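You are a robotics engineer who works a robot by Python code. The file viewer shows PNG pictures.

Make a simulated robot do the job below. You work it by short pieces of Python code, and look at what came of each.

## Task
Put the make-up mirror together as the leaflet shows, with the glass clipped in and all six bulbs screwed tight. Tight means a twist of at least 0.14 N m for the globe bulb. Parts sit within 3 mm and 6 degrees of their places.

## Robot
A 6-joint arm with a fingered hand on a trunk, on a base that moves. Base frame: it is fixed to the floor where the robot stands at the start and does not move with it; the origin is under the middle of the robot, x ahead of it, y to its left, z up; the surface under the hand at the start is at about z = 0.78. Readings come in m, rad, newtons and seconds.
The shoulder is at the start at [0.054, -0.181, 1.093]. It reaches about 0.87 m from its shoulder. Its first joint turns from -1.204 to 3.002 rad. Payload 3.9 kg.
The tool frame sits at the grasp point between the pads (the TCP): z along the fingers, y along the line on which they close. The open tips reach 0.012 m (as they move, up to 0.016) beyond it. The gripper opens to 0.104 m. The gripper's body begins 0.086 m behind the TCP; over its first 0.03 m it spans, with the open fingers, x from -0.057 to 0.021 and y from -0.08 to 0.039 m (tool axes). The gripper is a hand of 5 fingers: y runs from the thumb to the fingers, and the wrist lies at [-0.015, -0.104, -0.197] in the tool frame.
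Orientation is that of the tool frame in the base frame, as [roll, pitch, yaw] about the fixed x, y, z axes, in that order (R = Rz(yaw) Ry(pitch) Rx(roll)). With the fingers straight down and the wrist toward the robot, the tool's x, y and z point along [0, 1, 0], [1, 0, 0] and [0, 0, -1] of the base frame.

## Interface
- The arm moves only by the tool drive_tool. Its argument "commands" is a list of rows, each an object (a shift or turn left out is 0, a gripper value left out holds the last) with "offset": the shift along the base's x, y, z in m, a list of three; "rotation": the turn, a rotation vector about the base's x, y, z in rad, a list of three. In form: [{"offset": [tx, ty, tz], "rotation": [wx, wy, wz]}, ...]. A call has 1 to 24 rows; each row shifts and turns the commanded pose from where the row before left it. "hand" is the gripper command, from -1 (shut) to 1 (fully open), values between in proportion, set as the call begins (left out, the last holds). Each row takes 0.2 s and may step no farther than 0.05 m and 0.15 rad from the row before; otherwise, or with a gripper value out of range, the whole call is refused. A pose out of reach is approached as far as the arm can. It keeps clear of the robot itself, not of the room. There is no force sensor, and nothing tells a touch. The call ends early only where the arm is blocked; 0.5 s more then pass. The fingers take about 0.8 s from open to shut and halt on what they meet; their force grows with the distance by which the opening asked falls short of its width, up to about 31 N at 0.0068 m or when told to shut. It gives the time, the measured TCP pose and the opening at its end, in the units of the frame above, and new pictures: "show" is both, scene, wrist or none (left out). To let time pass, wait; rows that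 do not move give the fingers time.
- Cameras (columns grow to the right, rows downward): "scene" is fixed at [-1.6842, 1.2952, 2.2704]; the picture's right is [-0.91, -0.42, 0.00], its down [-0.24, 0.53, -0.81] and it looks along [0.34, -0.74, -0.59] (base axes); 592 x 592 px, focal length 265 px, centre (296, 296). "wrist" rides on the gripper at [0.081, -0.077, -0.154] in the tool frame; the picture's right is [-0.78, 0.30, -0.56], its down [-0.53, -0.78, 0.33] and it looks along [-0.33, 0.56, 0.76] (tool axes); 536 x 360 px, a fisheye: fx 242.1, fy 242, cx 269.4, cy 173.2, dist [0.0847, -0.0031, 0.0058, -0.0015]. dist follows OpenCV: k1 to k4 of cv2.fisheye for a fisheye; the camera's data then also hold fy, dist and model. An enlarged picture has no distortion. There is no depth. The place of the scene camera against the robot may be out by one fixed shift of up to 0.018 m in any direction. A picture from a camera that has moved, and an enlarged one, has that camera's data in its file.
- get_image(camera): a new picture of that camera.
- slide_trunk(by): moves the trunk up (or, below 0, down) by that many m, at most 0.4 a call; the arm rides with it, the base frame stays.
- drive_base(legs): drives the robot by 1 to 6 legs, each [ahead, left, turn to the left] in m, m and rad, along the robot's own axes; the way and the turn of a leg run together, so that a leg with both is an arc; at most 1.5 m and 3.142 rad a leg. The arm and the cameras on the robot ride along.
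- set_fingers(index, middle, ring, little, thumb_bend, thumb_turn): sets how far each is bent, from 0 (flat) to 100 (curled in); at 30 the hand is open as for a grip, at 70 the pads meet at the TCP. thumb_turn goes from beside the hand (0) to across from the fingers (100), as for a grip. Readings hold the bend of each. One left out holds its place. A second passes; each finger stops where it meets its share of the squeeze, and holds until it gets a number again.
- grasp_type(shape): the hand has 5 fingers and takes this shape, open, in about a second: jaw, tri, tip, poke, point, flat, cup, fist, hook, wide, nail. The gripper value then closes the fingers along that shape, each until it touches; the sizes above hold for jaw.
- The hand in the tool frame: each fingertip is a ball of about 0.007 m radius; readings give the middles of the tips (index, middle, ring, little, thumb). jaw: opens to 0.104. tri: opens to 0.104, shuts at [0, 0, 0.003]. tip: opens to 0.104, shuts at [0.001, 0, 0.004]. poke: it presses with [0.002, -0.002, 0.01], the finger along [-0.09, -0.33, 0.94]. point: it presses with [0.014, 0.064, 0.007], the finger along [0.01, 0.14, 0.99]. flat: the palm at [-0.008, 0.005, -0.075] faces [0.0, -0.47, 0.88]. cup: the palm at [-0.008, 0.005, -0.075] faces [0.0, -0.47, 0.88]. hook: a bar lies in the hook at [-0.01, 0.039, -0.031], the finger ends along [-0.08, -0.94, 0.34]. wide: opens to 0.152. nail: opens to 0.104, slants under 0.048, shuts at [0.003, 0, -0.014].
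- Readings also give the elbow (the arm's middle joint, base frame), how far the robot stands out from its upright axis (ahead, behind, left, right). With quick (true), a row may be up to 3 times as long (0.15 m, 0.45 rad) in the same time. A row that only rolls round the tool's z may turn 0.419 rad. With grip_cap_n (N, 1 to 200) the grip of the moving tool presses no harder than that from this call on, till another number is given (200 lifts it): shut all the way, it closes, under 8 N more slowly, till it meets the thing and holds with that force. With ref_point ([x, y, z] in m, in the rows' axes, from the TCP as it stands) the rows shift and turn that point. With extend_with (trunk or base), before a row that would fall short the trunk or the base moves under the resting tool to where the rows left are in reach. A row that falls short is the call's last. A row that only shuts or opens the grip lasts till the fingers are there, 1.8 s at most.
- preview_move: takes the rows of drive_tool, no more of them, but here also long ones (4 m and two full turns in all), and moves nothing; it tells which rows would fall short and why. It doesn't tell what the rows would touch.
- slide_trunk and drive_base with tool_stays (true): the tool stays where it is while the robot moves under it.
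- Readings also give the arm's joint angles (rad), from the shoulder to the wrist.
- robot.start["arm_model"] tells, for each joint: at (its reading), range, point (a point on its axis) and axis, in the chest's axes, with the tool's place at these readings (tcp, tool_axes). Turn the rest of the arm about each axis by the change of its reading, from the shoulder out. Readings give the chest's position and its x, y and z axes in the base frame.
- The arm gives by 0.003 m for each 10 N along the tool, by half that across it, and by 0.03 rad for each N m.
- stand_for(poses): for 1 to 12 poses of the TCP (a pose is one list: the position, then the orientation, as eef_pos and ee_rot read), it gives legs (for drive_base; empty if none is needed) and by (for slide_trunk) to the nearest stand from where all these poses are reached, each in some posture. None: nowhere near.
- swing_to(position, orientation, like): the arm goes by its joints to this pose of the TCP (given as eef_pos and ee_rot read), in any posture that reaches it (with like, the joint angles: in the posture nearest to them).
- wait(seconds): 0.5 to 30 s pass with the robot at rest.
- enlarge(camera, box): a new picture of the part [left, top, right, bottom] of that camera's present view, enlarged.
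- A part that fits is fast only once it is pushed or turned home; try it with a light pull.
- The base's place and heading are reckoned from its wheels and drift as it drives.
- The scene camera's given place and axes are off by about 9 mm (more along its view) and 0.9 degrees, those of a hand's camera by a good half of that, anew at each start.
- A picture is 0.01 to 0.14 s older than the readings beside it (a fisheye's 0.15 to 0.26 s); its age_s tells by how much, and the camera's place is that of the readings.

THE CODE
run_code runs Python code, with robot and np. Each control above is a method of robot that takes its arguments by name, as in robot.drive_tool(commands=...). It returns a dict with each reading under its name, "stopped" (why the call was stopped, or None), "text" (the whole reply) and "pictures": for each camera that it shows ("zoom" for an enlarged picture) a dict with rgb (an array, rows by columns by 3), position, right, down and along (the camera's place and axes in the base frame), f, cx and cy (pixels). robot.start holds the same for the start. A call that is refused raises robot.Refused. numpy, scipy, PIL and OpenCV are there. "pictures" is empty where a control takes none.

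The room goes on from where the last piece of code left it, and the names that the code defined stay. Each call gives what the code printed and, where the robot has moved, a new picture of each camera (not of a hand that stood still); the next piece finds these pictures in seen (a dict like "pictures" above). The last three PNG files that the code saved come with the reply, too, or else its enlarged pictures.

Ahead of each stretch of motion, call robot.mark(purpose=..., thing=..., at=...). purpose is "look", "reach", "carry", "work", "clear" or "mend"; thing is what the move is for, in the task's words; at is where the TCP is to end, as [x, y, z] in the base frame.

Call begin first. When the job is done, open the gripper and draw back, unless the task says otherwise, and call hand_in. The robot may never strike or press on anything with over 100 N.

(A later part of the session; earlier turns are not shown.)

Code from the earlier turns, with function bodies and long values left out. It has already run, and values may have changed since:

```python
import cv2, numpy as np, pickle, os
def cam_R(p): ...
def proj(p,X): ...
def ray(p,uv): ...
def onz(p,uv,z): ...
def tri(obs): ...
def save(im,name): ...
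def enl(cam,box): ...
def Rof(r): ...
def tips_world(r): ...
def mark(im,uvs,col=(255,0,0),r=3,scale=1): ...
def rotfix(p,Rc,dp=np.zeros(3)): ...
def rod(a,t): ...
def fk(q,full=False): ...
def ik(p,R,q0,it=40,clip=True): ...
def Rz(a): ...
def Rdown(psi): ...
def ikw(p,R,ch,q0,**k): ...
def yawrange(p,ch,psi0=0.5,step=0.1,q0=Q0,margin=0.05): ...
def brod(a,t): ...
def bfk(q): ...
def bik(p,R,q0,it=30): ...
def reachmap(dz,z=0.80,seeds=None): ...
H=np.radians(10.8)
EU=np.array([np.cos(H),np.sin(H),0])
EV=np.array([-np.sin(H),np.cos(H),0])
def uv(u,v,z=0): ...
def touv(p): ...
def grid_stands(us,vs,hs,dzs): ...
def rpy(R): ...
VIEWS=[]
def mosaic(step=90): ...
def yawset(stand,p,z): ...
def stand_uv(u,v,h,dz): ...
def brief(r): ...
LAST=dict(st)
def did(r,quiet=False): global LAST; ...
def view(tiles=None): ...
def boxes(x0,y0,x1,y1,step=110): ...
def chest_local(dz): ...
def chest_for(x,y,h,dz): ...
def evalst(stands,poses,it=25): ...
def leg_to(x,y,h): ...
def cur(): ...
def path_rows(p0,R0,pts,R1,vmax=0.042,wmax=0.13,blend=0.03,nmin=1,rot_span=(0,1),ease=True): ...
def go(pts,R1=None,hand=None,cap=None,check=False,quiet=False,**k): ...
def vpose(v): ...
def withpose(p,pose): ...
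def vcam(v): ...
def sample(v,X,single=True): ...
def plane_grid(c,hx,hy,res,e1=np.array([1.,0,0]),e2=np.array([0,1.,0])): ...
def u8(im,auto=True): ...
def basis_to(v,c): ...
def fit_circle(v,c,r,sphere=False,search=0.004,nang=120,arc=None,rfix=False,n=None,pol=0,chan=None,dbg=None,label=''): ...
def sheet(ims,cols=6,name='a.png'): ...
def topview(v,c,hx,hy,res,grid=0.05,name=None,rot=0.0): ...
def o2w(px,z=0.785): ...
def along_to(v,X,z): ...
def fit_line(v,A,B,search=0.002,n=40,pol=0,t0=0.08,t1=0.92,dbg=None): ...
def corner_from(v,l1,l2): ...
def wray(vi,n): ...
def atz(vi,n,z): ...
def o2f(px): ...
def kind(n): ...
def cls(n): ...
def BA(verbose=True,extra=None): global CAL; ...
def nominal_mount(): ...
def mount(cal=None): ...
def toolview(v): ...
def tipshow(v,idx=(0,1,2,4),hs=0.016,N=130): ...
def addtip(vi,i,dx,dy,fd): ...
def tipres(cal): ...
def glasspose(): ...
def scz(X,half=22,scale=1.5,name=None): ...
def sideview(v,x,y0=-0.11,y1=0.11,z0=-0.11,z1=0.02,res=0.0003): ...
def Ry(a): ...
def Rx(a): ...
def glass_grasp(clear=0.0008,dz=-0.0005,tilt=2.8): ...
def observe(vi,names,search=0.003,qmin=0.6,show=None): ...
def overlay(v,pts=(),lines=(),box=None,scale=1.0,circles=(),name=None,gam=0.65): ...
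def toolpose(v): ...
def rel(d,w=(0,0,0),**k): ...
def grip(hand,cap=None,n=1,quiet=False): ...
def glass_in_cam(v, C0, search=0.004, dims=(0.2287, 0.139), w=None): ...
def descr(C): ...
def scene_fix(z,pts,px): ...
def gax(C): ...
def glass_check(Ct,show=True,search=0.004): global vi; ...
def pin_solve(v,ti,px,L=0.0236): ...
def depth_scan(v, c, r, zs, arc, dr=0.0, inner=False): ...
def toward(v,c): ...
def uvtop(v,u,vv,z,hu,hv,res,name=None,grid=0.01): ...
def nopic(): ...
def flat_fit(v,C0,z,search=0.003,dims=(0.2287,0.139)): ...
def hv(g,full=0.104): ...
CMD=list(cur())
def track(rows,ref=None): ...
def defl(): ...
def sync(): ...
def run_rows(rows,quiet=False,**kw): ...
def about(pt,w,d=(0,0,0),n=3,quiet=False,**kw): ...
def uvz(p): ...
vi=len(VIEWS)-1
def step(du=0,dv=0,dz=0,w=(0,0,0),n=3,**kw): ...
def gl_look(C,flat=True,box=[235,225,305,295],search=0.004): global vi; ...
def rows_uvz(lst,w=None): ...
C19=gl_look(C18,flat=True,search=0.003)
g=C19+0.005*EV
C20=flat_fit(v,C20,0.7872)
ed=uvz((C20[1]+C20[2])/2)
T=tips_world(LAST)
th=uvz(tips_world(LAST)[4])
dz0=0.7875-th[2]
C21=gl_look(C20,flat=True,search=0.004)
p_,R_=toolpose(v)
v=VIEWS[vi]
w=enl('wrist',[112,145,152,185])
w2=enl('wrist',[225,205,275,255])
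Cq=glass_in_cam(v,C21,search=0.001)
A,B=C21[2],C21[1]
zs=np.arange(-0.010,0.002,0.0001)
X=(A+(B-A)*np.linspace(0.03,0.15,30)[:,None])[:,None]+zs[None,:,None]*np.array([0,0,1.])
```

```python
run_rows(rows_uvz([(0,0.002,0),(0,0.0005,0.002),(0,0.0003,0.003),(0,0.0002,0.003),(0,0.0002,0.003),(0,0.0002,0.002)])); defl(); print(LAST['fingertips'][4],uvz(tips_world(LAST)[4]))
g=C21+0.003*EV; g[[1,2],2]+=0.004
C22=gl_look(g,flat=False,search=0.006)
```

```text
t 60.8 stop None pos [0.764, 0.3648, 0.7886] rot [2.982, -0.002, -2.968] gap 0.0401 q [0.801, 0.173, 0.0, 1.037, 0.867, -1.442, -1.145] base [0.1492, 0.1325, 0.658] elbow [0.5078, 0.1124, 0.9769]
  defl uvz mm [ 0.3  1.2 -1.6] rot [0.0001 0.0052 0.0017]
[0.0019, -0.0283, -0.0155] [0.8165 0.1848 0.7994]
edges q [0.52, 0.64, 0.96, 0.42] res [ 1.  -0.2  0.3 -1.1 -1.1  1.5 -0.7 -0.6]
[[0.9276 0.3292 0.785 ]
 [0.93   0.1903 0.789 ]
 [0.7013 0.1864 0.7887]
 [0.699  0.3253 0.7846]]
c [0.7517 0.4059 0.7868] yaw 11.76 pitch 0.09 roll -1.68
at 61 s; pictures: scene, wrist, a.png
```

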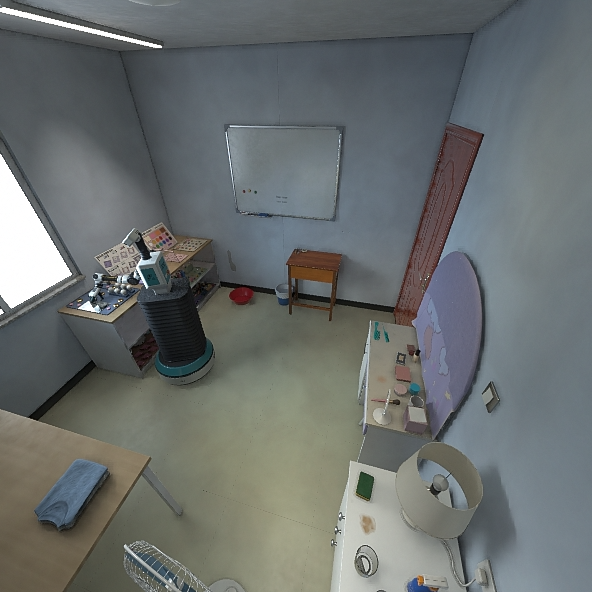

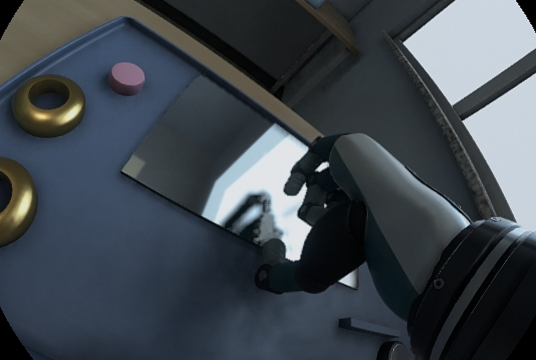

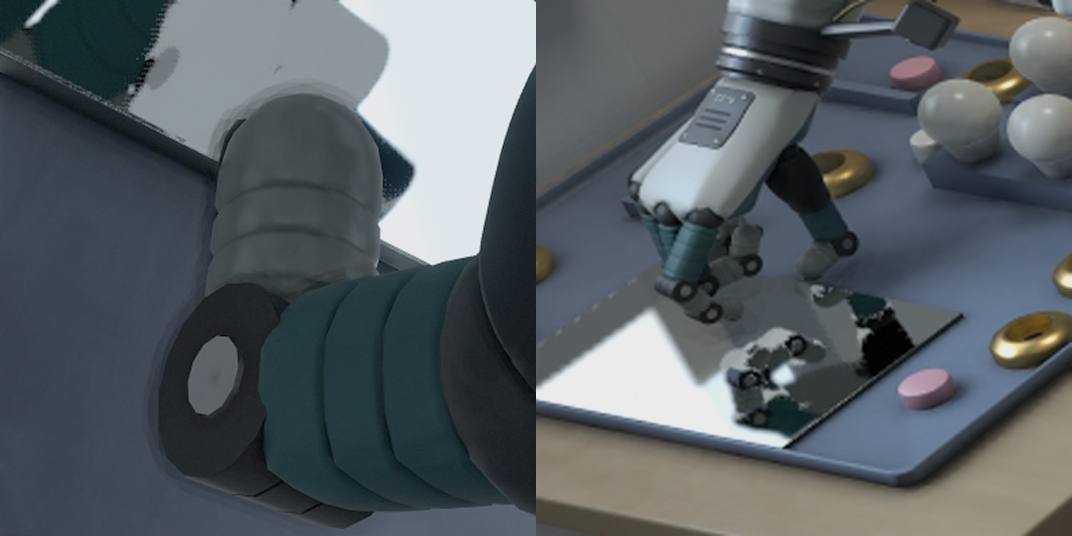

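```python
v=VIEWS[vi]; C22=flat_fit(v,C22,0.7870); print(np.array([uvz(x) for x in C22])); c_,a_,b_=gax(C22); yaw=np.arctan2(a_[1],a_[0])
Rw=Rdown(yaw+np.pi/2)
ball=c_+b_*(0.0695-0.014); ball[2]=0.7868+0.007+0.010
tgt=ball-Rw@np.array([-0.005,0.0828,-0.013]); print(uvz(tgt))
robot.mark(purpose='mend',thing='glass',at=list(tgt))
p0=cur()[0]; go([p0+[0,0,0.012],tgt+[0,0,0.016]],Rw,vmax=0.015,blend=0.01)
r=did(robot.grasp_type(shape='wide')); sync()
step(dz=-0.0215,n=5); step(dz=-0.007,n=3); print(LAST['fingertips'],np.array([uvz(t) for t in tips_world(LAST)]))
def gl2(C,flat=True,search=0.004,z=0.787):
    global vi
    v=view([[250,80,370,200],[215,250,325,360],[85,150,205,290],[130,60,270,200],[280,260,380,360]]); vi=len(VIEWS)-1
    C=flat_fit(v,C,z,search=search) if flat else glass_in_cam(v,C,search=search)
    print(np.array([uvz(x) for x in C])); descr(C)
    z=scz(cur()[0]+[0,0,0.02],half=14)
    sheet([u8(v['tiles'][0]['rgb'].astype(float)**0.65*7),u8(v['tiles'][1]['rgb'].astype(float)**0.65*7),u8(z['rgb'].astype(float)**0.8*3)],cols=3)
    return C
C23=gl2(C22)
```

```text
edges q [0.46, 0.6, 0.96, 0.52] res [-1.7 -0.1  1.1  1.   0.1 -1.2  1.4  2. ]
[[0.9276 0.3302 0.7878]
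 [0.93   0.1913 0.7878]
 [0.7013 0.1873 0.7878]
 [0.699  0.3263 0.7878]]
[0.81   0.2314 0.7908]
t 61.8 stop None pos [0.7517, 0.3765, 0.808] rot [3.138, 0.007, -2.941] gap 0.0401 q [0.848, 0.077, 0.0, 1.068, 0.637, -1.552, -1.077] base [0.1493, 0.1324, 0.658] elbow [0.4983, 0.1416, 0.9851]
  n 3 err mm [-0.5532 -2.5794  1.2   ] rot err [ 0.0049 -0.0061 -0.005 ]
t 62.7 stop None pos [0.7516, 0.3767, 0.8077] rot [3.139, 0.005, -2.939] gap 0.1512 q [0.848, 0.077, 0.0, 1.066, 0.639, -1.55, -1.077] base [0.1493, 0.1324, 0.658] elbow [0.4983, 0.1416, 0.9851]
t 64.1 stop None pos [0.7505, 0.3778, 0.7871] rot [3.138, 0.007, -2.941] gap 0.1517 q [0.845, 0.075, 0.0, 1.004, 0.637, -1.496, -1.115] base [0.1493, 0.1324, 0.658] elbow [0.4995, 0.1404, 0.9854]
  defl uvz mm [-0.9  1.3  0.9] rot [ 0.001 -0.002 -0.002]
t 65.1 stop None pos [0.7514, 0.3781, 0.7797] rot [3.132, 0.008, -2.939] gap 0.152 q [0.846, 0.075, 0.0, 0.979, 0.644, -1.475, -1.131] base [0.1493, 0.1324, 0.658] elbow [0.5, 0.1398, 0.9864]
  defl uvz mm [0.1 1.4 0.5] rot [ 0.007  -0.0029  0.    ]
[[0.0053, 0.082, -0.0157], [-0.0104, 0.0837, -0.0138], [-0.0287, 0.0832, -0.0166], [-0.0458, 0.0786, -0.0378], [0.0002, -0.0835, -0.015]] [[0.8024 0.3124 0.7961]
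 [0.818  0.3143 0.7944]
 [0.8363 0.314  0.7973]
 [0.8533 0.3095 0.8186]
 [0.8098 0.147  0.7939]]
edges q [0.34, 0.82, 1.0, 0.34] res [ 2.3  1.2 -3.  -0.6  0.5  1.5 -0.7 -4.7]
[[0.9286 0.3301 0.7861]
 [0.9308 0.1911 0.7861]
 [0.7021 0.1875 0.7861]
 [0.6999 0.3265 0.7861]]
c [0.7524 0.407  0.7861] yaw 11.71 pitch 0.00 roll 0.00
at 65 s; pictures: scene, wrist, a.png
```

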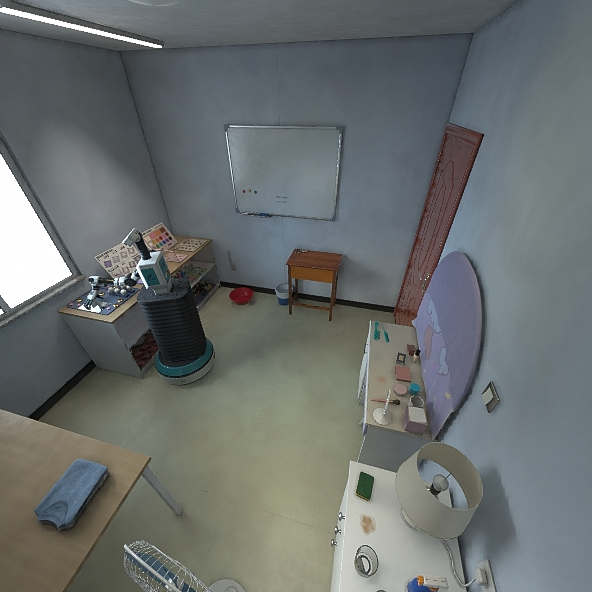

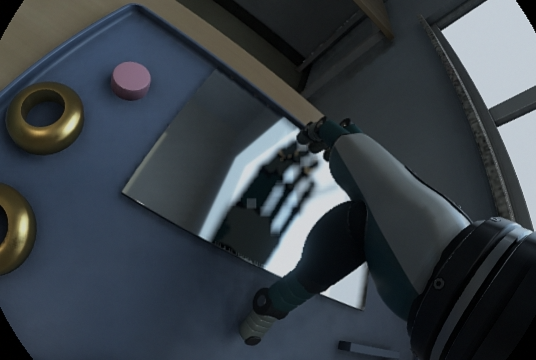

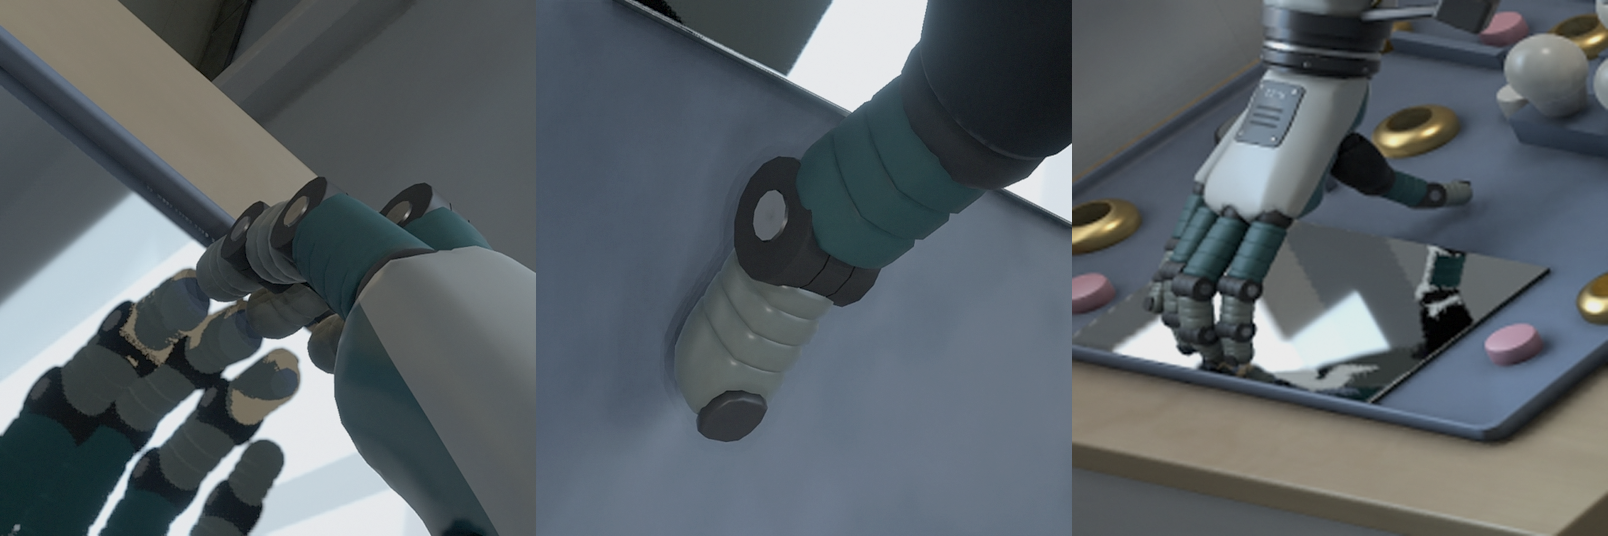

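```python
robot.mark(purpose='mend',thing='glass',at=list(cur()[0]-0.024*EV))
T=tips_world(LAST); about(T[4],-0.024*EU,n=2); defl(); print(LAST['fingertips'])
step(dv=-0.024,n=6); print(LAST['fingertips'],np.array([uvz(t) for t in tips_world(LAST)]))
c=withpose(robot.get_image(camera='wrist')['pictures']['wrist'],vpose(dict(cam=robot.get_image(camera='wrist')['pictures']['wrist'])))
print(proj(c,C23[2]),proj(c,C23[2]-0.023*EV))
C24=gl2(C23-0.02*EV,search=0.006)
```

```text
t 66.0 stop None pos [0.7518, 0.3779, 0.7799] rot [-3.136, 0.003, -2.937] gap 0.152 q [0.86, 0.07, 0.0, 0.955, 0.63, -1.477, -1.134] base [0.1493, 0.1324, 0.658] elbow [0.5006, 0.1449, 0.9898]
  defl uvz mm [0.4 1.5 2.7] rot [0.0158 0.0019 0.0019]
[[0.0053, 0.082, -0.0157], [-0.0107, 0.0842, -0.0147], [-0.0287, 0.0832, -0.0166], [-0.0458, 0.0786, -0.0378], [0.0002, -0.0835, -0.015]]
t 67.7 stop None pos [0.7564, 0.357, 0.7808] rot [-3.141, 0.004, -2.937] gap 0.1519 q [0.82, 0.113, 0.0, 1.023, 0.672, -1.51, -1.133] base [0.1493, 0.1324, 0.658] elbow [0.5033, 0.1315, 0.9808]
  defl uvz mm [1.  4.1 3.6] rot [0.0208 0.001  0.002 ]
[[0.0053, 0.082, -0.0157], [-0.0114, 0.084, -0.0131], [-0.0287, 0.0832, -0.0166], [-0.0458, 0.0786, -0.0378], [0.0002, -0.0835, -0.015]] [[0.8032 0.2909 0.7964]
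 [0.8199 0.2931 0.7939]
 [0.8372 0.2926 0.7975]
 [0.8543 0.2883 0.8187]
 [0.811  0.1255 0.7958]]
[141.109  163.0365] [120.1998 192.3773]
edges q [0.24, 0.3, 0.6, 0.28] res [ 1.1 -1.9 -4.5  4.5  1.5 -2.6]
[[0.9287 0.3129 0.7837]
 [0.9295 0.1739 0.7837]
 [0.7008 0.1725 0.7837]
 [0.7    0.3115 0.7837]]
c [0.7548 0.3911 0.7837] yaw 11.16 pitch 0.00 roll 0.00
at 68 s; pictures: scene, wrist, a.png
```

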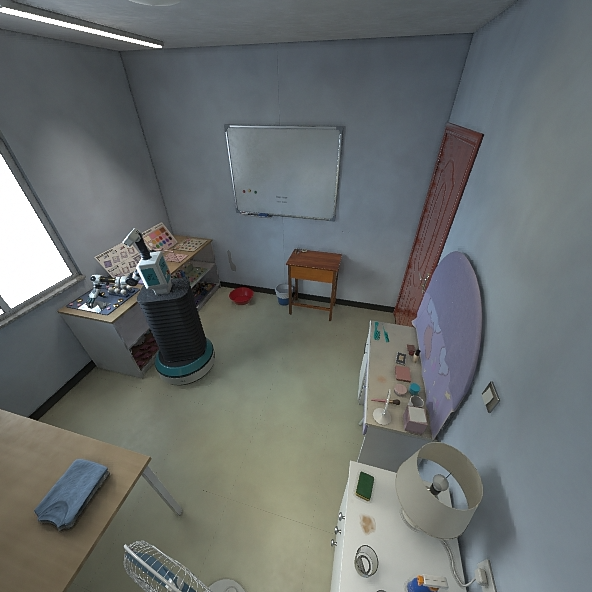

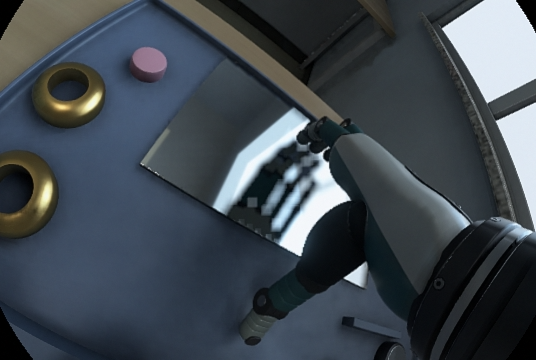

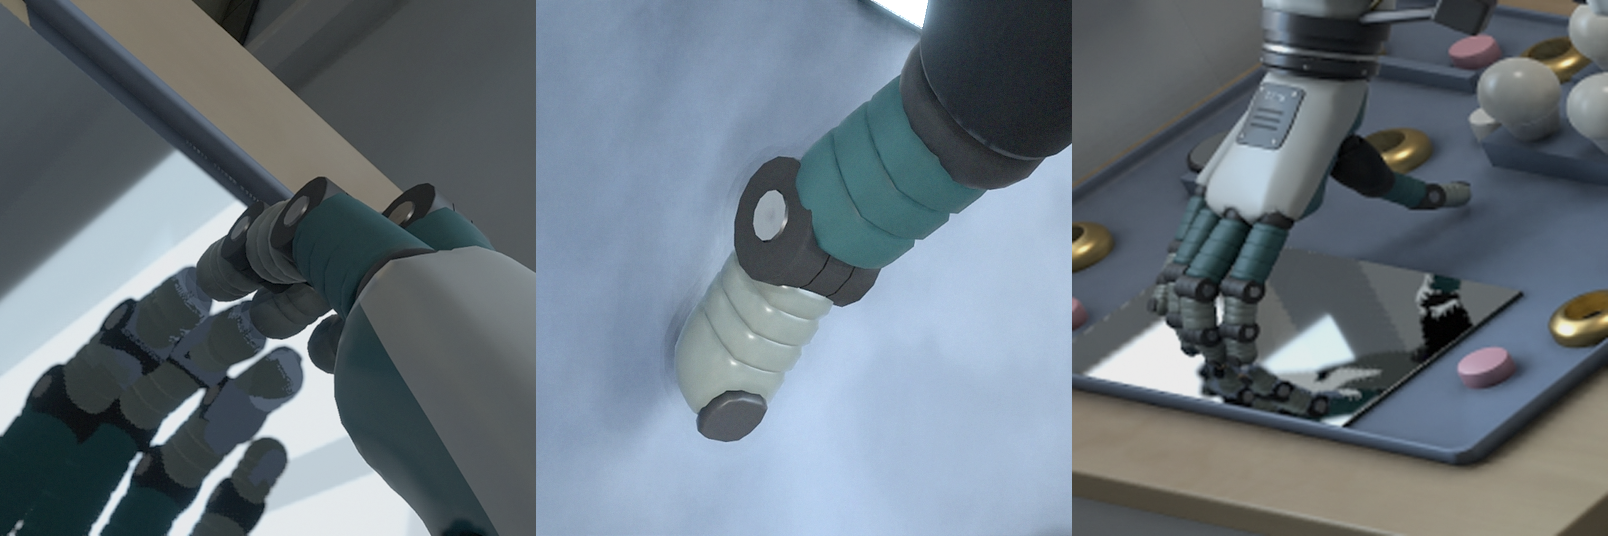

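```python
v=VIEWS[vi]; C24=flat_fit(v,C23,0.7868,search=0.003); print(np.array([uvz(x) for x in C24])); c_,a_,b_=gax(C24); yaw=np.arctan2(a_[1],a_[0])
Rw=Rdown(yaw+np.pi/2+0.08)@Rx(np.radians(-5.5)); TH=np.array([0.0,-0.083,-0.015])
s0=C24[2]-a_*0.0125+b_*0.013; s0[2]=0.7915
t0=s0-Rw@TH; print(uvz(s0),uvz(t0))
robot.mark(purpose='mend',thing='glass',at=list(t0))
p0=cur()[0]-[0,0,0.003]; sync(); CMD[0]=p0
rows=path_rows(p0,CMD[1],[p0+[0,0,0.02],t0+[0,0,0.016],t0],Rw,vmax=0.025,blend=0.012,rot_span=(0.1,0.8))
run_rows(rows); defl(); print(uvz(tips_world(LAST)[4]))
v=view([[180,230,300,360],[200,130,330,260]]); vi=len(VIEWS)-1; nopic()
```

```text
edges q [0.2, 0.7, 1.0, 0.58] res [-0.5  0.4 -0.1  0.1  0.7 -0.8]
[[0.9281 0.3294 0.7864]
 [0.9303 0.1904 0.7864]
 [0.7017 0.1867 0.7864]
 [0.6994 0.3257 0.7864]]
[0.689  0.1995 0.7915] [0.6809 0.2831 0.7845]
t 69.9 stop None pos [0.6148, 0.4019, 0.784] rot [3.066, 0.001, -2.859] gap 0.152 q [0.508, -0.12, 0.0, 1.543, 0.541, -1.651, -1.023] base [0.1493, 0.1324, 0.658] elbow [0.3932, 0.1415, 0.9156]
  defl uvz mm [-1.7 -3.6 -0.5] rot [-0.0202 -0.0029 -0.0021]
[0.6869 0.1955 0.7927]
at 70 s; pictures: scene, wrist, a.png
```

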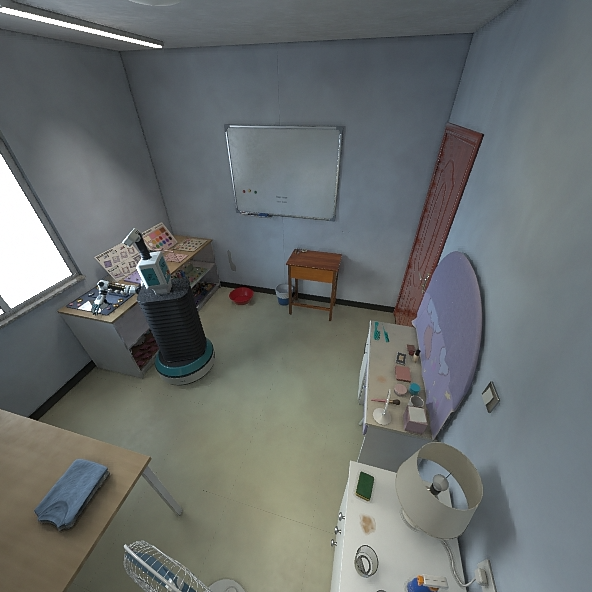

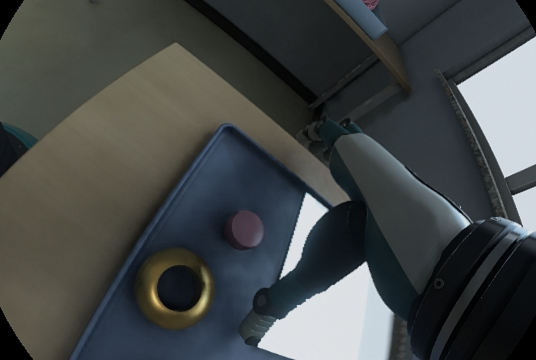

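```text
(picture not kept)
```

```python
sync()
robot.mark(purpose='mend',thing='glass',at=list(cur()[0]+uv(0.038,-0.036)))
run_rows(rows_uvz([(0.003,0.002,-0.0008),(0.004,0.002,-0.0004),(0.003,0,0)]+[(0.0035,-0.0045,0)]*5+[(0.002,-0.0025,0)])); defl(); print(uvz(tips_world(LAST)[4]))
v=view([[180,230,300,360],[200,130,330,260],[270,260,400,360]]); vi=len(VIEWS)-1
uvtop(v,0.78,0.25,0.7868,0.16,0.11,0.0005,grid=0.02,name='a.png')
z=scz(uv(0.80,0.26,0.80),half=17,name='b.png',scale=1.1)
```

```text
t 72.1 stop None pos [0.6485, 0.3869, 0.785] rot [3.068, -0.001, -2.859] gap 0.152 q [0.56, -0.033, 0.0, 1.468, 0.627, -1.635, -1.035] base [0.1493, 0.1324, 0.658] elbow [0.4257, 0.1285, 0.9224]
  defl uvz mm [ 0.8 -0.   2.2] rot [-0.0022  0.0018  0.    ]
[0.7179 0.1742 0.7937]
at 72 s; pictures: scene, wrist, a.png, b.png
```

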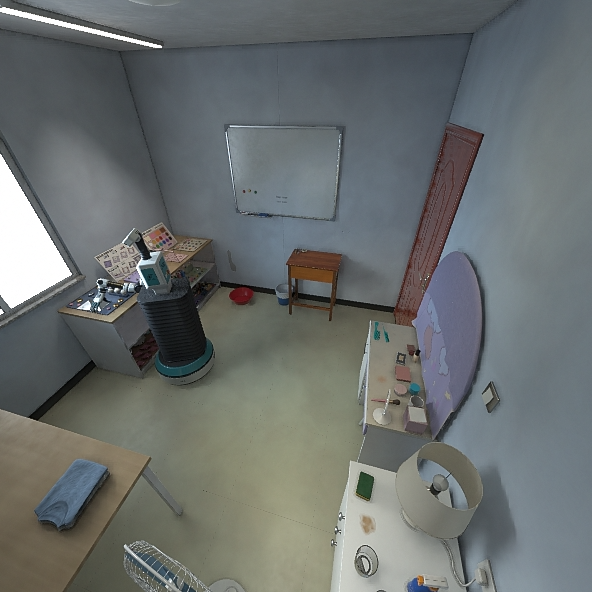

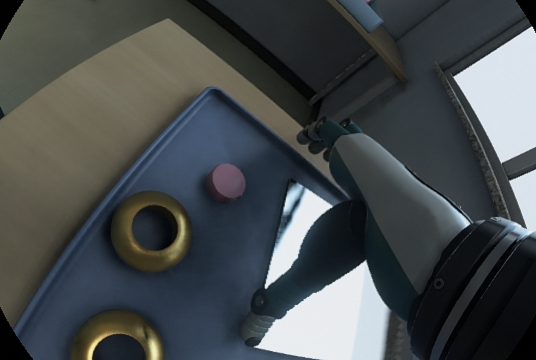

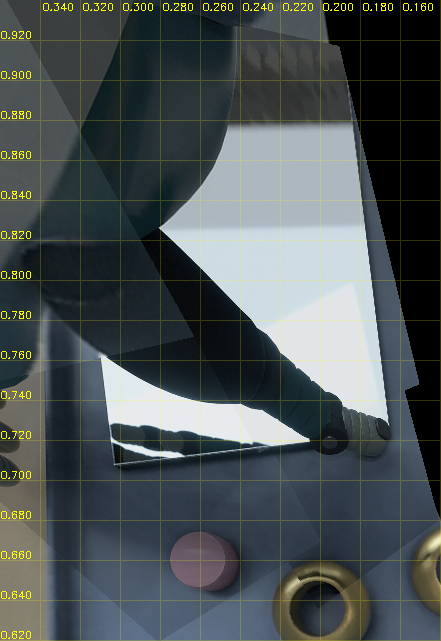

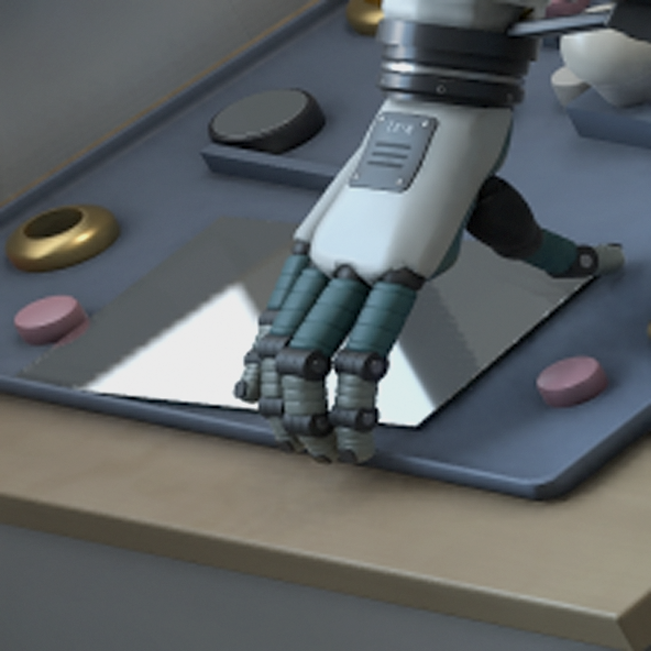

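```python
run_rows(rows_uvz([(0.002,-0.0025,-0.0005)]+[(0.0035,-0.0048,0)]*3+[(0.002,-0.003,0)])); defl(); print(uvz(tips_world(LAST)[4]))
v=view([[180,230,300,360],[200,130,330,260],[270,260,400,360]]); vi=len(VIEWS)-1
uvtop(v,0.78,0.24,0.7868,0.16,0.11,0.0005,grid=0.02,name='a.png')
z=scz(uv(0.82,0.26,0.80),half=17,name='b.png',scale=1.1)
```

```text
t 73.6 stop None pos [0.6659, 0.3713, 0.7833] rot [3.071, -0.001, -2.861] gap 0.152 q [0.576, 0.028, 0.0, 1.44, 0.686, -1.628, -1.047] base [0.1493, 0.1324, 0.658] elbow [0.4394, 0.1157, 0.9251]
  defl uvz mm [0.5 1.3 1. ] rot [-0.0052  0.0015 -0.002 ]
[0.7319 0.157  0.7935]
at 74 s; pictures: scene, wrist, a.png, b.png
```

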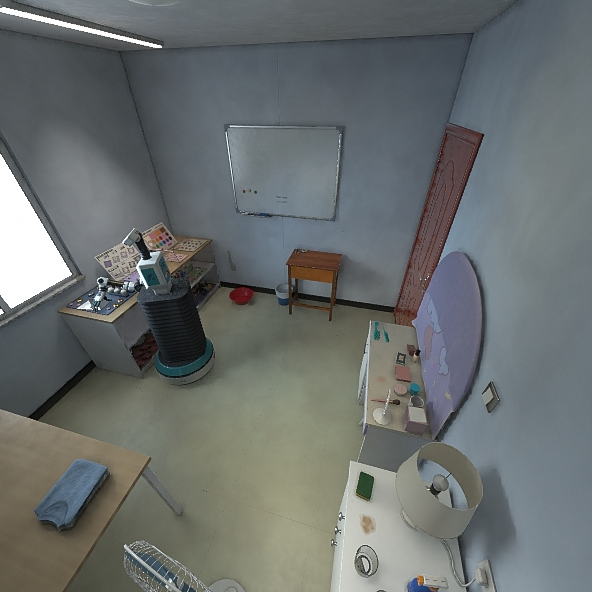

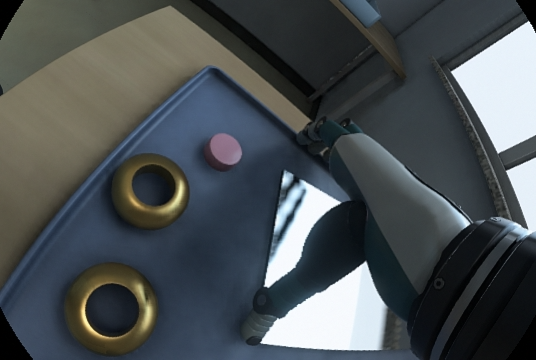

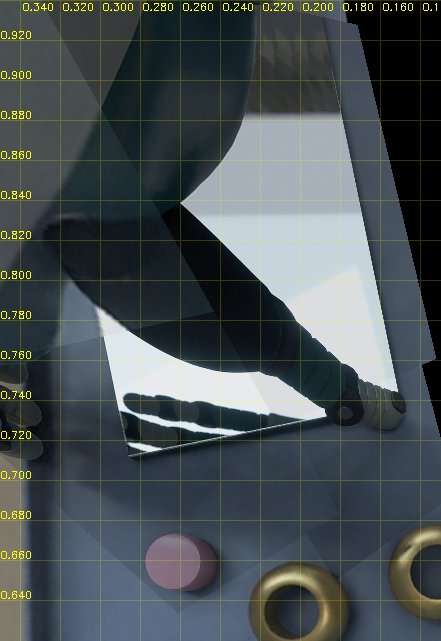

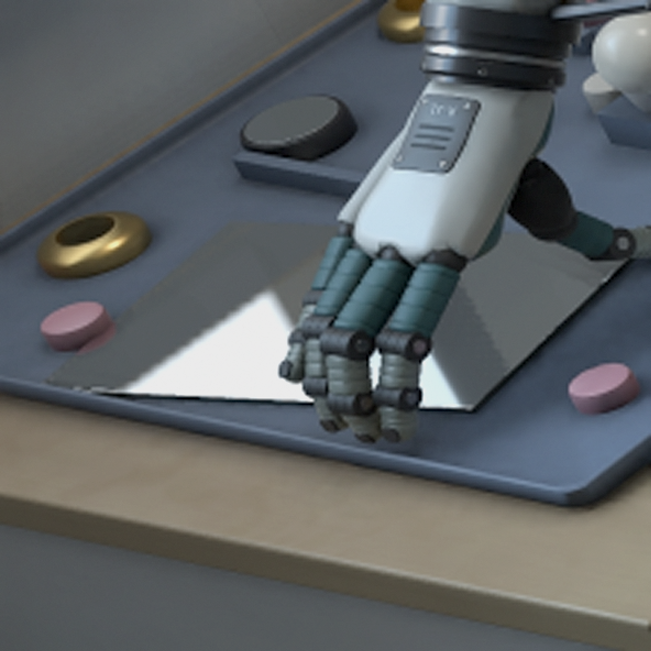

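```python
v=VIEWS[vi]; NL=uv(0.7122,0.2858,0.7868); a_=Rz(H+np.radians(11.6))[:,0]; b_=Rz(H+np.radians(11.6))[:,1]
g=np.array([NL+a_*0.2287,NL+a_*0.2287-b_*0.139,NL-b_*0.139,NL]); C25=flat_fit(v,g,0.7868,search=0.003); print(np.array([uvz(x) for x in C25])); descr(C25)
c_,a_,b_=gax(C25); yaw=np.arctan2(a_[1],a_[0])
def Rgrip(yaw,pitch,tilt): return Rz(yaw)@Rx(np.radians(-tilt))@Rz(-yaw)@Rdown(yaw+np.pi/2)@Ry(np.radians(-pitch))
Rw=Rgrip(yaw,29,-1.3); print(Rw, Rw@np.array([0.087,-0.08,-0.156]))
IX=np.array([0.006,0.076,-0.009]); TH=np.array([0,-0.077,-0.0105])
ix=c_-a_*0.010+b_*0.076; ix[2]=0.7828+0.0075
tg=ix-Rw@IX; print(uvz(tg),uvz(tg+Rw@TH),uvz(tg+Rw@np.array([-0.011,0.0725,-0.005])))
robot.mark(purpose='reach',thing='glass',at=list(tg))
p0=cur()[0]; sync()
rows=path_rows(p0,CMD[1],[p0+uv(-0.004,0,0.022),tg+[0,0,0.022]],Rw,vmax=0.025,blend=0.012,rot_span=(0.15,1))
t=robot.preview_move(commands=rows)['text']; print(t)
if t.startswith('every'):
    run_rows(rows,hand=hv(0.1465,0.152),grip_cap_n=200); defl(); print(LAST['fingertips'],np.array([uvz(t) for t in tips_world(LAST)]))
    v=view([[250,80,370,200],[215,250,325,360],[100,20,260,180],[150,160,290,300],[280,230,410,360]]); vi=len(VIEWS)-1
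    C26=flat_fit(v,C25,0.7868); print(np.array([uvz(x) for x in C26])); descr(C26); print(uvz(toolpose(v)[0]),uvz(cur()[0]))
nopic()
```

```text
edges q [0.16, 0.96, 0.56, 0.42] res [-0.   0.   1.  -1.  -0.6  0.6]
[[0.9359 0.3321 0.7868]
 [0.9637 0.1959 0.7868]
 [0.7396 0.1501 0.7868]
 [0.7118 0.2863 0.7868]]
c [0.7777 0.3938 0.7868] yaw 22.34 pitch 0.00 roll 0.00
[[-0.8132 -0.38    0.4409]
 [-0.3222  0.9247  0.2026]
 [-0.4847  0.0227 -0.8744]] [-0.1091 -0.1336  0.0924]
[0.8373 0.2411 0.7836] [0.8478 0.1645 0.791 ] [0.8299 0.3134 0.795 ]
every row is in reach
fingertips at the last pose, as now bent (base frame): [[0.734, 0.464, 0.817], [0.749, 0.47, 0.824], [0.761, 0.475, 0.835], [0.768, 0.472, 0.862], [0.802, 0.313, 0.817]]
t 75.5 stop None pos [0.7768, 0.3924, 0.8066] rot [3.118, 0.505, -2.752] gap 0.1466 q [0.668, 0.058, 0.0, 1.306, 0.6, -1.302, -1.475] base [0.1493, 0.1324, 0.658] elbow [0.4643, 0.1213, 0.9435]
  defl uvz mm [-0.8 -1.3  1. ] rot [-0.0022  0.0006  0.0112]
[[0.0061, 0.0793, -0.0123], [-0.0115, 0.0805, -0.0115], [-0.028, 0.0813, -0.0155], [-0.0446, 0.0762, -0.0355], [-0.0002, -0.0806, -0.0131]] [[0.8088 0.3149 0.816 ]
 [0.8241 0.3192 0.8239]
 [0.8362 0.3224 0.8354]
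 [0.8421 0.3179 0.8608]
 [0.8476 0.1596 0.8165]]
edges q [0.28, 0.66, 0.92, 0.9] res [-2.  -1.7  2.   0.2 -0.9 -0.6  0.6  3.2]
[[0.936  0.332  0.7858]
 [0.965  0.196  0.7858]
 [0.7413 0.1484 0.7858]
 [0.7124 0.2843 0.7858]]
c [0.7788 0.3931 0.7858] yaw 22.83 pitch 0.00 roll 0.00
[0.8372 0.2407 0.805 ] [0.8366 0.2399 0.8066]
at 75 s; pictures: scene, wrist, a.png
```

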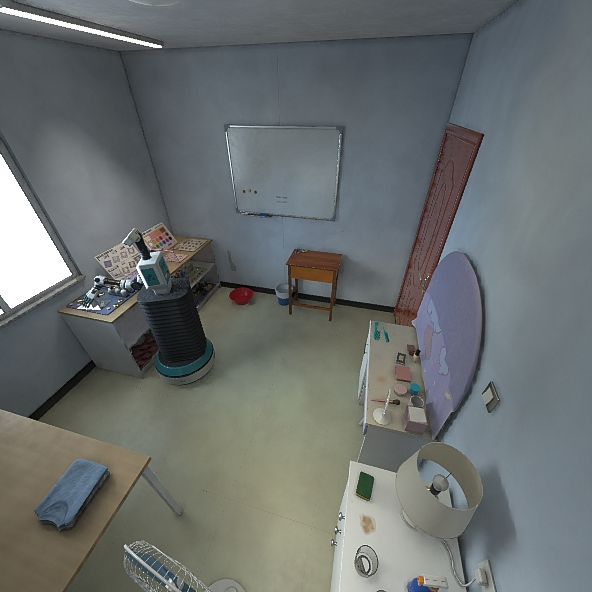

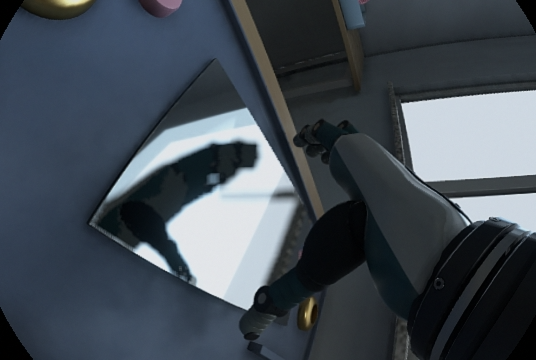

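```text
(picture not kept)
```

```python
sync(); step(dz=-0.0225,du=0.0003,dv=0.0006,n=5); print(np.array([uvz(t) for t in tips_world(LAST)])[[0,1,4]])
r=grip(hv(0.130,0.152),cap=5,n=3); defl(); print(np.array([uvz(t) for t in tips_world(LAST)])[[0,1,4]])
robot.mark(purpose='work',thing='glass',at=list(cur()[0]+[0,0,0.007]))
step(dz=-0.004,w=-0.015*a_,n=3); print(LAST['fingertips'],np.array([uvz(t) for t in tips_world(LAST)])[[0,1,4]])
run_rows(rows_uvz([(0,0,0)]*2),grip_cap_n=22); defl(); print(LAST['fingertips'],np.array([uvz(t) for t in tips_world(LAST)])[[0,1,4]])
def gl3(C,flat=False,search=0.004,z=0.7868):
    global vi
    v=view([[260,90,350,180],[215,255,315,355],[100,20,260,180],[70,140,210,280],[150,200,290,340]]); vi=len(VIEWS)-1
    C=flat_fit(v,C,z,search=search) if flat else glass_in_cam(v,C,search=search)
    print(np.array([uvz(x) for x in C])); descr(C)
    z=scz(cur()[0]+[0,0,0.02],half=14)
    sheet([u8(v['tiles'][0]['rgb'].astype(float)**0.65*7),u8(v['tiles'][1]['rgb'].astype(float)**0.65*7),u8(z['rgb'].astype(float)**0.8*3)],cols=3)
    return C
C27=gl3(C26)
```

```text
t 76.7 stop None pos [0.7776, 0.3941, 0.7816] rot [3.117, 0.505, -2.756] gap 0.1468 q [0.66, 0.054, 0.0, 1.248, 0.609, -1.246, -1.513] base [0.1493, 0.1324, 0.658] elbow [0.4604, 0.1227, 0.942]
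  defl uvz mm [ 0.8  0.9 -2.5] rot [ 0.0009  0.0002 -0.0035]
[[0.8102 0.3165 0.7911]
 [0.8254 0.3207 0.799 ]
 [0.8484 0.1611 0.7914]]
t 78.0 stop None pos [0.7776, 0.3918, 0.7847] rot [3.12, 0.506, -2.756] gap 0.1339 q [0.66, 0.056, 0.0, 1.25, 0.606, -1.25, -1.51] base [0.1493, 0.1324, 0.658] elbow [0.4615, 0.1224, 0.9431]
  tips [[0.0053, 0.0752, -0.0075], [-0.0105, 0.0718, -0.0044], [-0.027, 0.0691, -0.0053], [-0.0421, 0.0654, -0.0256], [0.0004, -0.0749, -0.0077]] [20.0, 23.0, 24.0, 18.0, 0.0, 100.0]
  defl uvz mm [ 0.4 -1.3  0.6] rot [-0.0015 -0.0013 -0.005 ]
[[0.8137 0.3109 0.7901]
 [0.8294 0.3107 0.795 ]
 [0.8487 0.1649 0.7898]]
t 79.1 stop None pos [0.7775, 0.3929, 0.7871] rot [3.13, 0.507, -2.756] gap 0.1277 q [0.667, 0.049, 0.0, 1.244, 0.588, -1.248, -1.506] base [0.1492, 0.1325, 0.658] elbow [0.4591, 0.1217, 0.9436]
  defl uvz mm [ 0.5 -0.2  7. ] rot [ 0.0048 -0.0011 -0.0098]
[[0.0047, 0.0724, -0.0061], [-0.0107, 0.0696, -0.0031], [-0.0272, 0.0659, -0.0024], [-0.0425, 0.0624, -0.0233], [-0.0022, -0.0718, -0.0044]] [[0.8159 0.3097 0.7909]
 [0.831  0.3099 0.7957]
 [0.8516 0.1698 0.7913]]
t 79.8 stop None pos [0.7765, 0.3938, 0.7858] rot [3.123, 0.51, -2.754] gap 0.1278 q [0.667, 0.051, 0.0, 1.243, 0.597, -1.244, -1.511] base [0.1493, 0.1324, 0.658] elbow [0.4643, 0.1221, 0.9447]
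  defl uvz mm [-0.3  0.8  5.7] rot [ 0.0114 -0.0028 -0.0044]
[[0.0047, 0.0724, -0.0061], [-0.0113, 0.0696, -0.0013], [-0.0272, 0.0643, -0.0026], [-0.0427, 0.0608, -0.022], [-0.0004, -0.0715, -0.0066]] [[0.8147 0.3106 0.79  ]
 [0.8312 0.3112 0.7936]
 [0.8485 0.1707 0.7906]]
edges q [0.24, 0.38, 0.64, 0.14] res [ 0. -0. -0.  0.]
[[0.9414 0.3306 0.7854]
 [0.9655 0.1937 0.7861]
 [0.7403 0.154  0.7868]
 [0.7161 0.2909 0.786 ]]
c [0.7805 0.3956 0.7861] yaw 20.81 pitch -0.17 roll -0.31
at 80 s; pictures: scene, wrist, a.png
```

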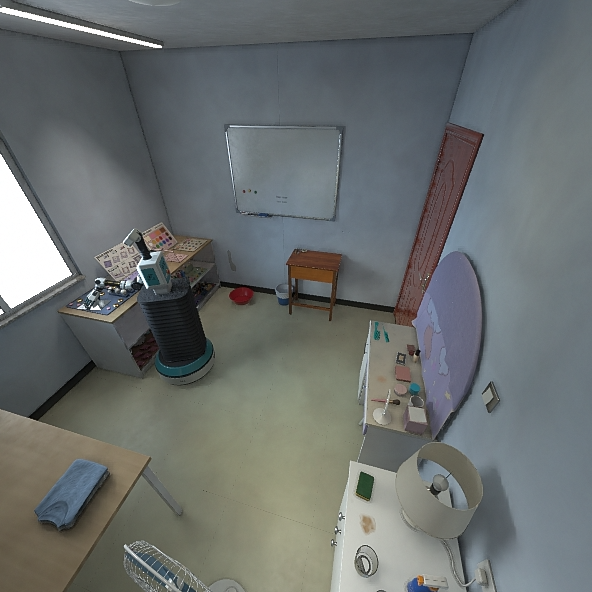

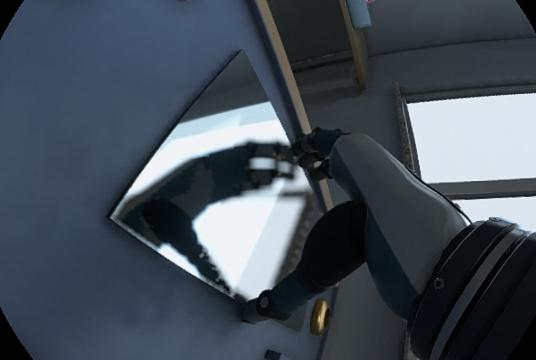

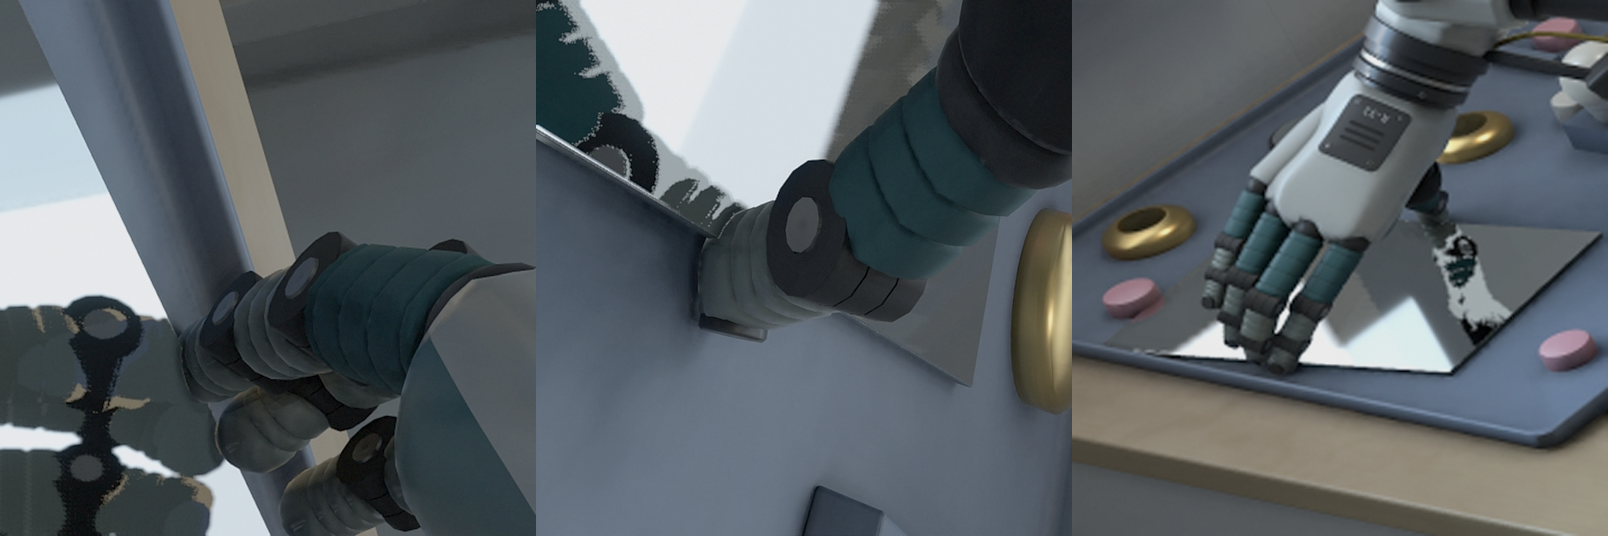

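```python
v=VIEWS[vi]; c=vcam(v); t1=withpose(v['tiles'][1],vpose(v))
g=np.zeros((4,3)); g[3]=onz(c,np.array([242.,50.]),0.7866); g[2]=onz(c,np.array([109.,216.5]),0.7866); g[1]=onz(t1,np.array([435.,385.]),0.7866); g[0]=g[1]+g[3]-g[2]
print(np.linalg.norm(g[3]-g[2]),np.linalg.norm(g[1]-g[2]))
v['tiles']+=[enl('wrist',[200,30,290,120]),enl('wrist',[85,170,175,260])]
C27=flat_fit(v,g,0.7866,search=0.002); print(np.array([uvz(x) for x in C27])); descr(C27)
p_,R_=toolpose(v); c_,a_,b_=gax(C27); T=p_+np.array(LAST['fingertips'])@R_.T
print('tips along,across,up',np.c_[(T-c_)@a_,(T-c_)@b_,(T-c_)[:,2]])
ims=[]
for i,box in((0,[275,120,325,170]),(4,[225,280,275,330])):
    z=withpose(enl('wrist',box),vpose(v)); im=u8(z['rgb'].astype(float)**0.5*14); e1,e2=basis_to(v,T[i]); a=np.linspace(0,2*np.pi,50)
    cv2.polylines(im,[np.round(proj(z,T[i]+0.007*(np.cos(a)[:,None]*e1+np.sin(a)[:,None]*e2))).astype(np.int32)],True,(255,0,0),1,cv2.LINE_AA)
    A,B=(C27[0],C27[3]) if i==0 else (C27[1],C27[2]); cv2.polylines(im,[np.round(proj(z,A+(B-A)*np.linspace(0.2,0.8,20)[:,None])).astype(np.int32)],False,(0,255,0),1,cv2.LINE_AA); ims.append(im)
sheet(ims,cols=2)
```

```text
0.13769831406422028 0.23129964537597522
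edges q [0.42, 0.84, 0.64, 0.58] res [-1.2  1.1  0.6 -0.4 -0.5  0.4  0.2  0.2]
[[0.9409 0.3304 0.7876]
 [0.9651 0.1935 0.7876]
 [0.7399 0.1537 0.7876]
 [0.7157 0.2906 0.7876]]
c [0.7801 0.3952 0.7876] yaw 20.84 pitch 0.00 roll 0.00
tips along,across,up [[-0.0111  0.0727  0.0024]
 [ 0.0053  0.0704  0.006 ]
 [ 0.0187  0.0654  0.0148]
 [ 0.023   0.0617  0.0392]
 [-0.0021 -0.071   0.003 ]]
at 80 s; pictures: a.png
```

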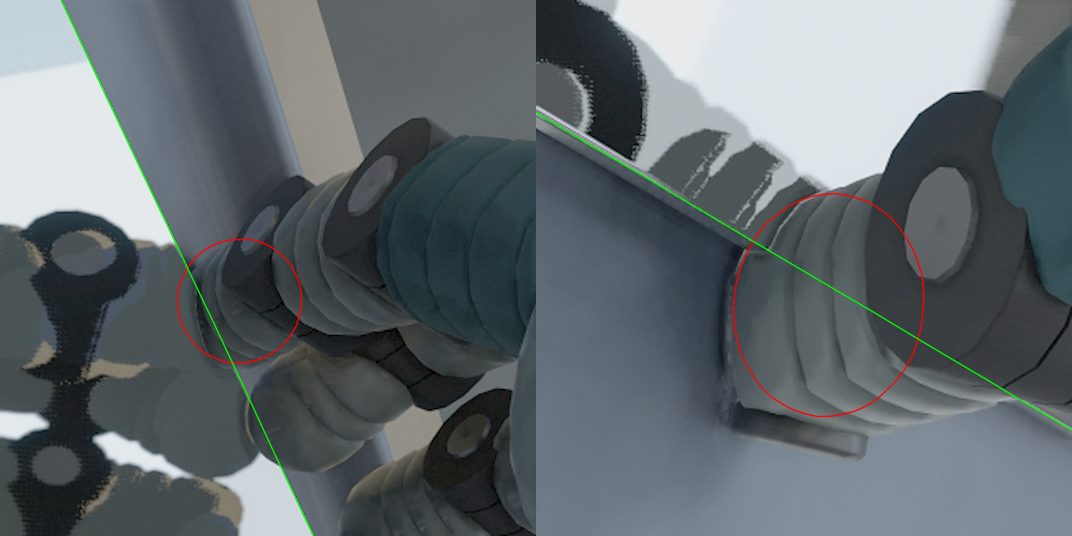

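```python
def tipsrel(C,v=None):
    v=v or VIEWS[vi]; p_,R_=toolpose(v); c_,a_,b_=gax(C); T=p_+np.array(v['r']['fingertips'])@R_.T; n_=np.cross(a_,b_)
    print('tips along,across,up (mm)',(np.c_[(T-c_)@a_,(T-c_)@b_,(T-c_)@n_][[0,1,4]]*1000).round(1).tolist())
T=tips_world(LAST)
about(T[0],-0.085*b_,d=[0,0,0.002],n=3,hand=hv(0.139,0.152),grip_cap_n=200); defl(); print(LAST['fingertips'],np.array([uvz(t) for t in tips_world(LAST)])[[0,1,4]])
C28=gl3(C27,flat=True,search=0.003); tipsrel(C28)
```

```text
t 80.9 stop None pos [0.7766, 0.3942, 0.7823] rot [3.129, 0.588, -2.752] gap 0.1403 q [0.611, 0.042, 0.0, 1.304, 0.581, -1.185, -1.553] base [0.1493, 0.1325, 0.658] elbow [0.4482, 0.1142, 0.9322]
  defl uvz mm [-0.5  1.1 -0.6] rot [ 0.0075  0.0035 -0.0048]
[[0.0029, 0.0789, -0.0109], [-0.0109, 0.075, -0.0072], [-0.0262, 0.069, -0.0046], [-0.0427, 0.0661, -0.0268], [-0.0029, -0.0785, -0.0094]] [[0.8122 0.3171 0.7906]
 [0.8262 0.316  0.7951]
 [0.8502 0.1642 0.7909]]
edges q [0.56, 0.7, 0.68, 0.6] res [-0.1  0.5  0.8 -0.9 -0.6  0.7 -1.2  0.9]
[[0.9393 0.3296 0.7874]
 [0.9633 0.1927 0.7874]
 [0.7381 0.1531 0.7874]
 [0.714  0.29   0.7874]]
c [0.7786 0.3943 0.7874] yaw 20.77 pitch 0.00 roll 0.00
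tips along,across,up (mm) [[-12.4, 79.1, 2.7], [1.3, 75.6, 7.3], [-1.3, -78.0, 3.0]]
at 81 s; pictures: scene, wrist, a.png
```

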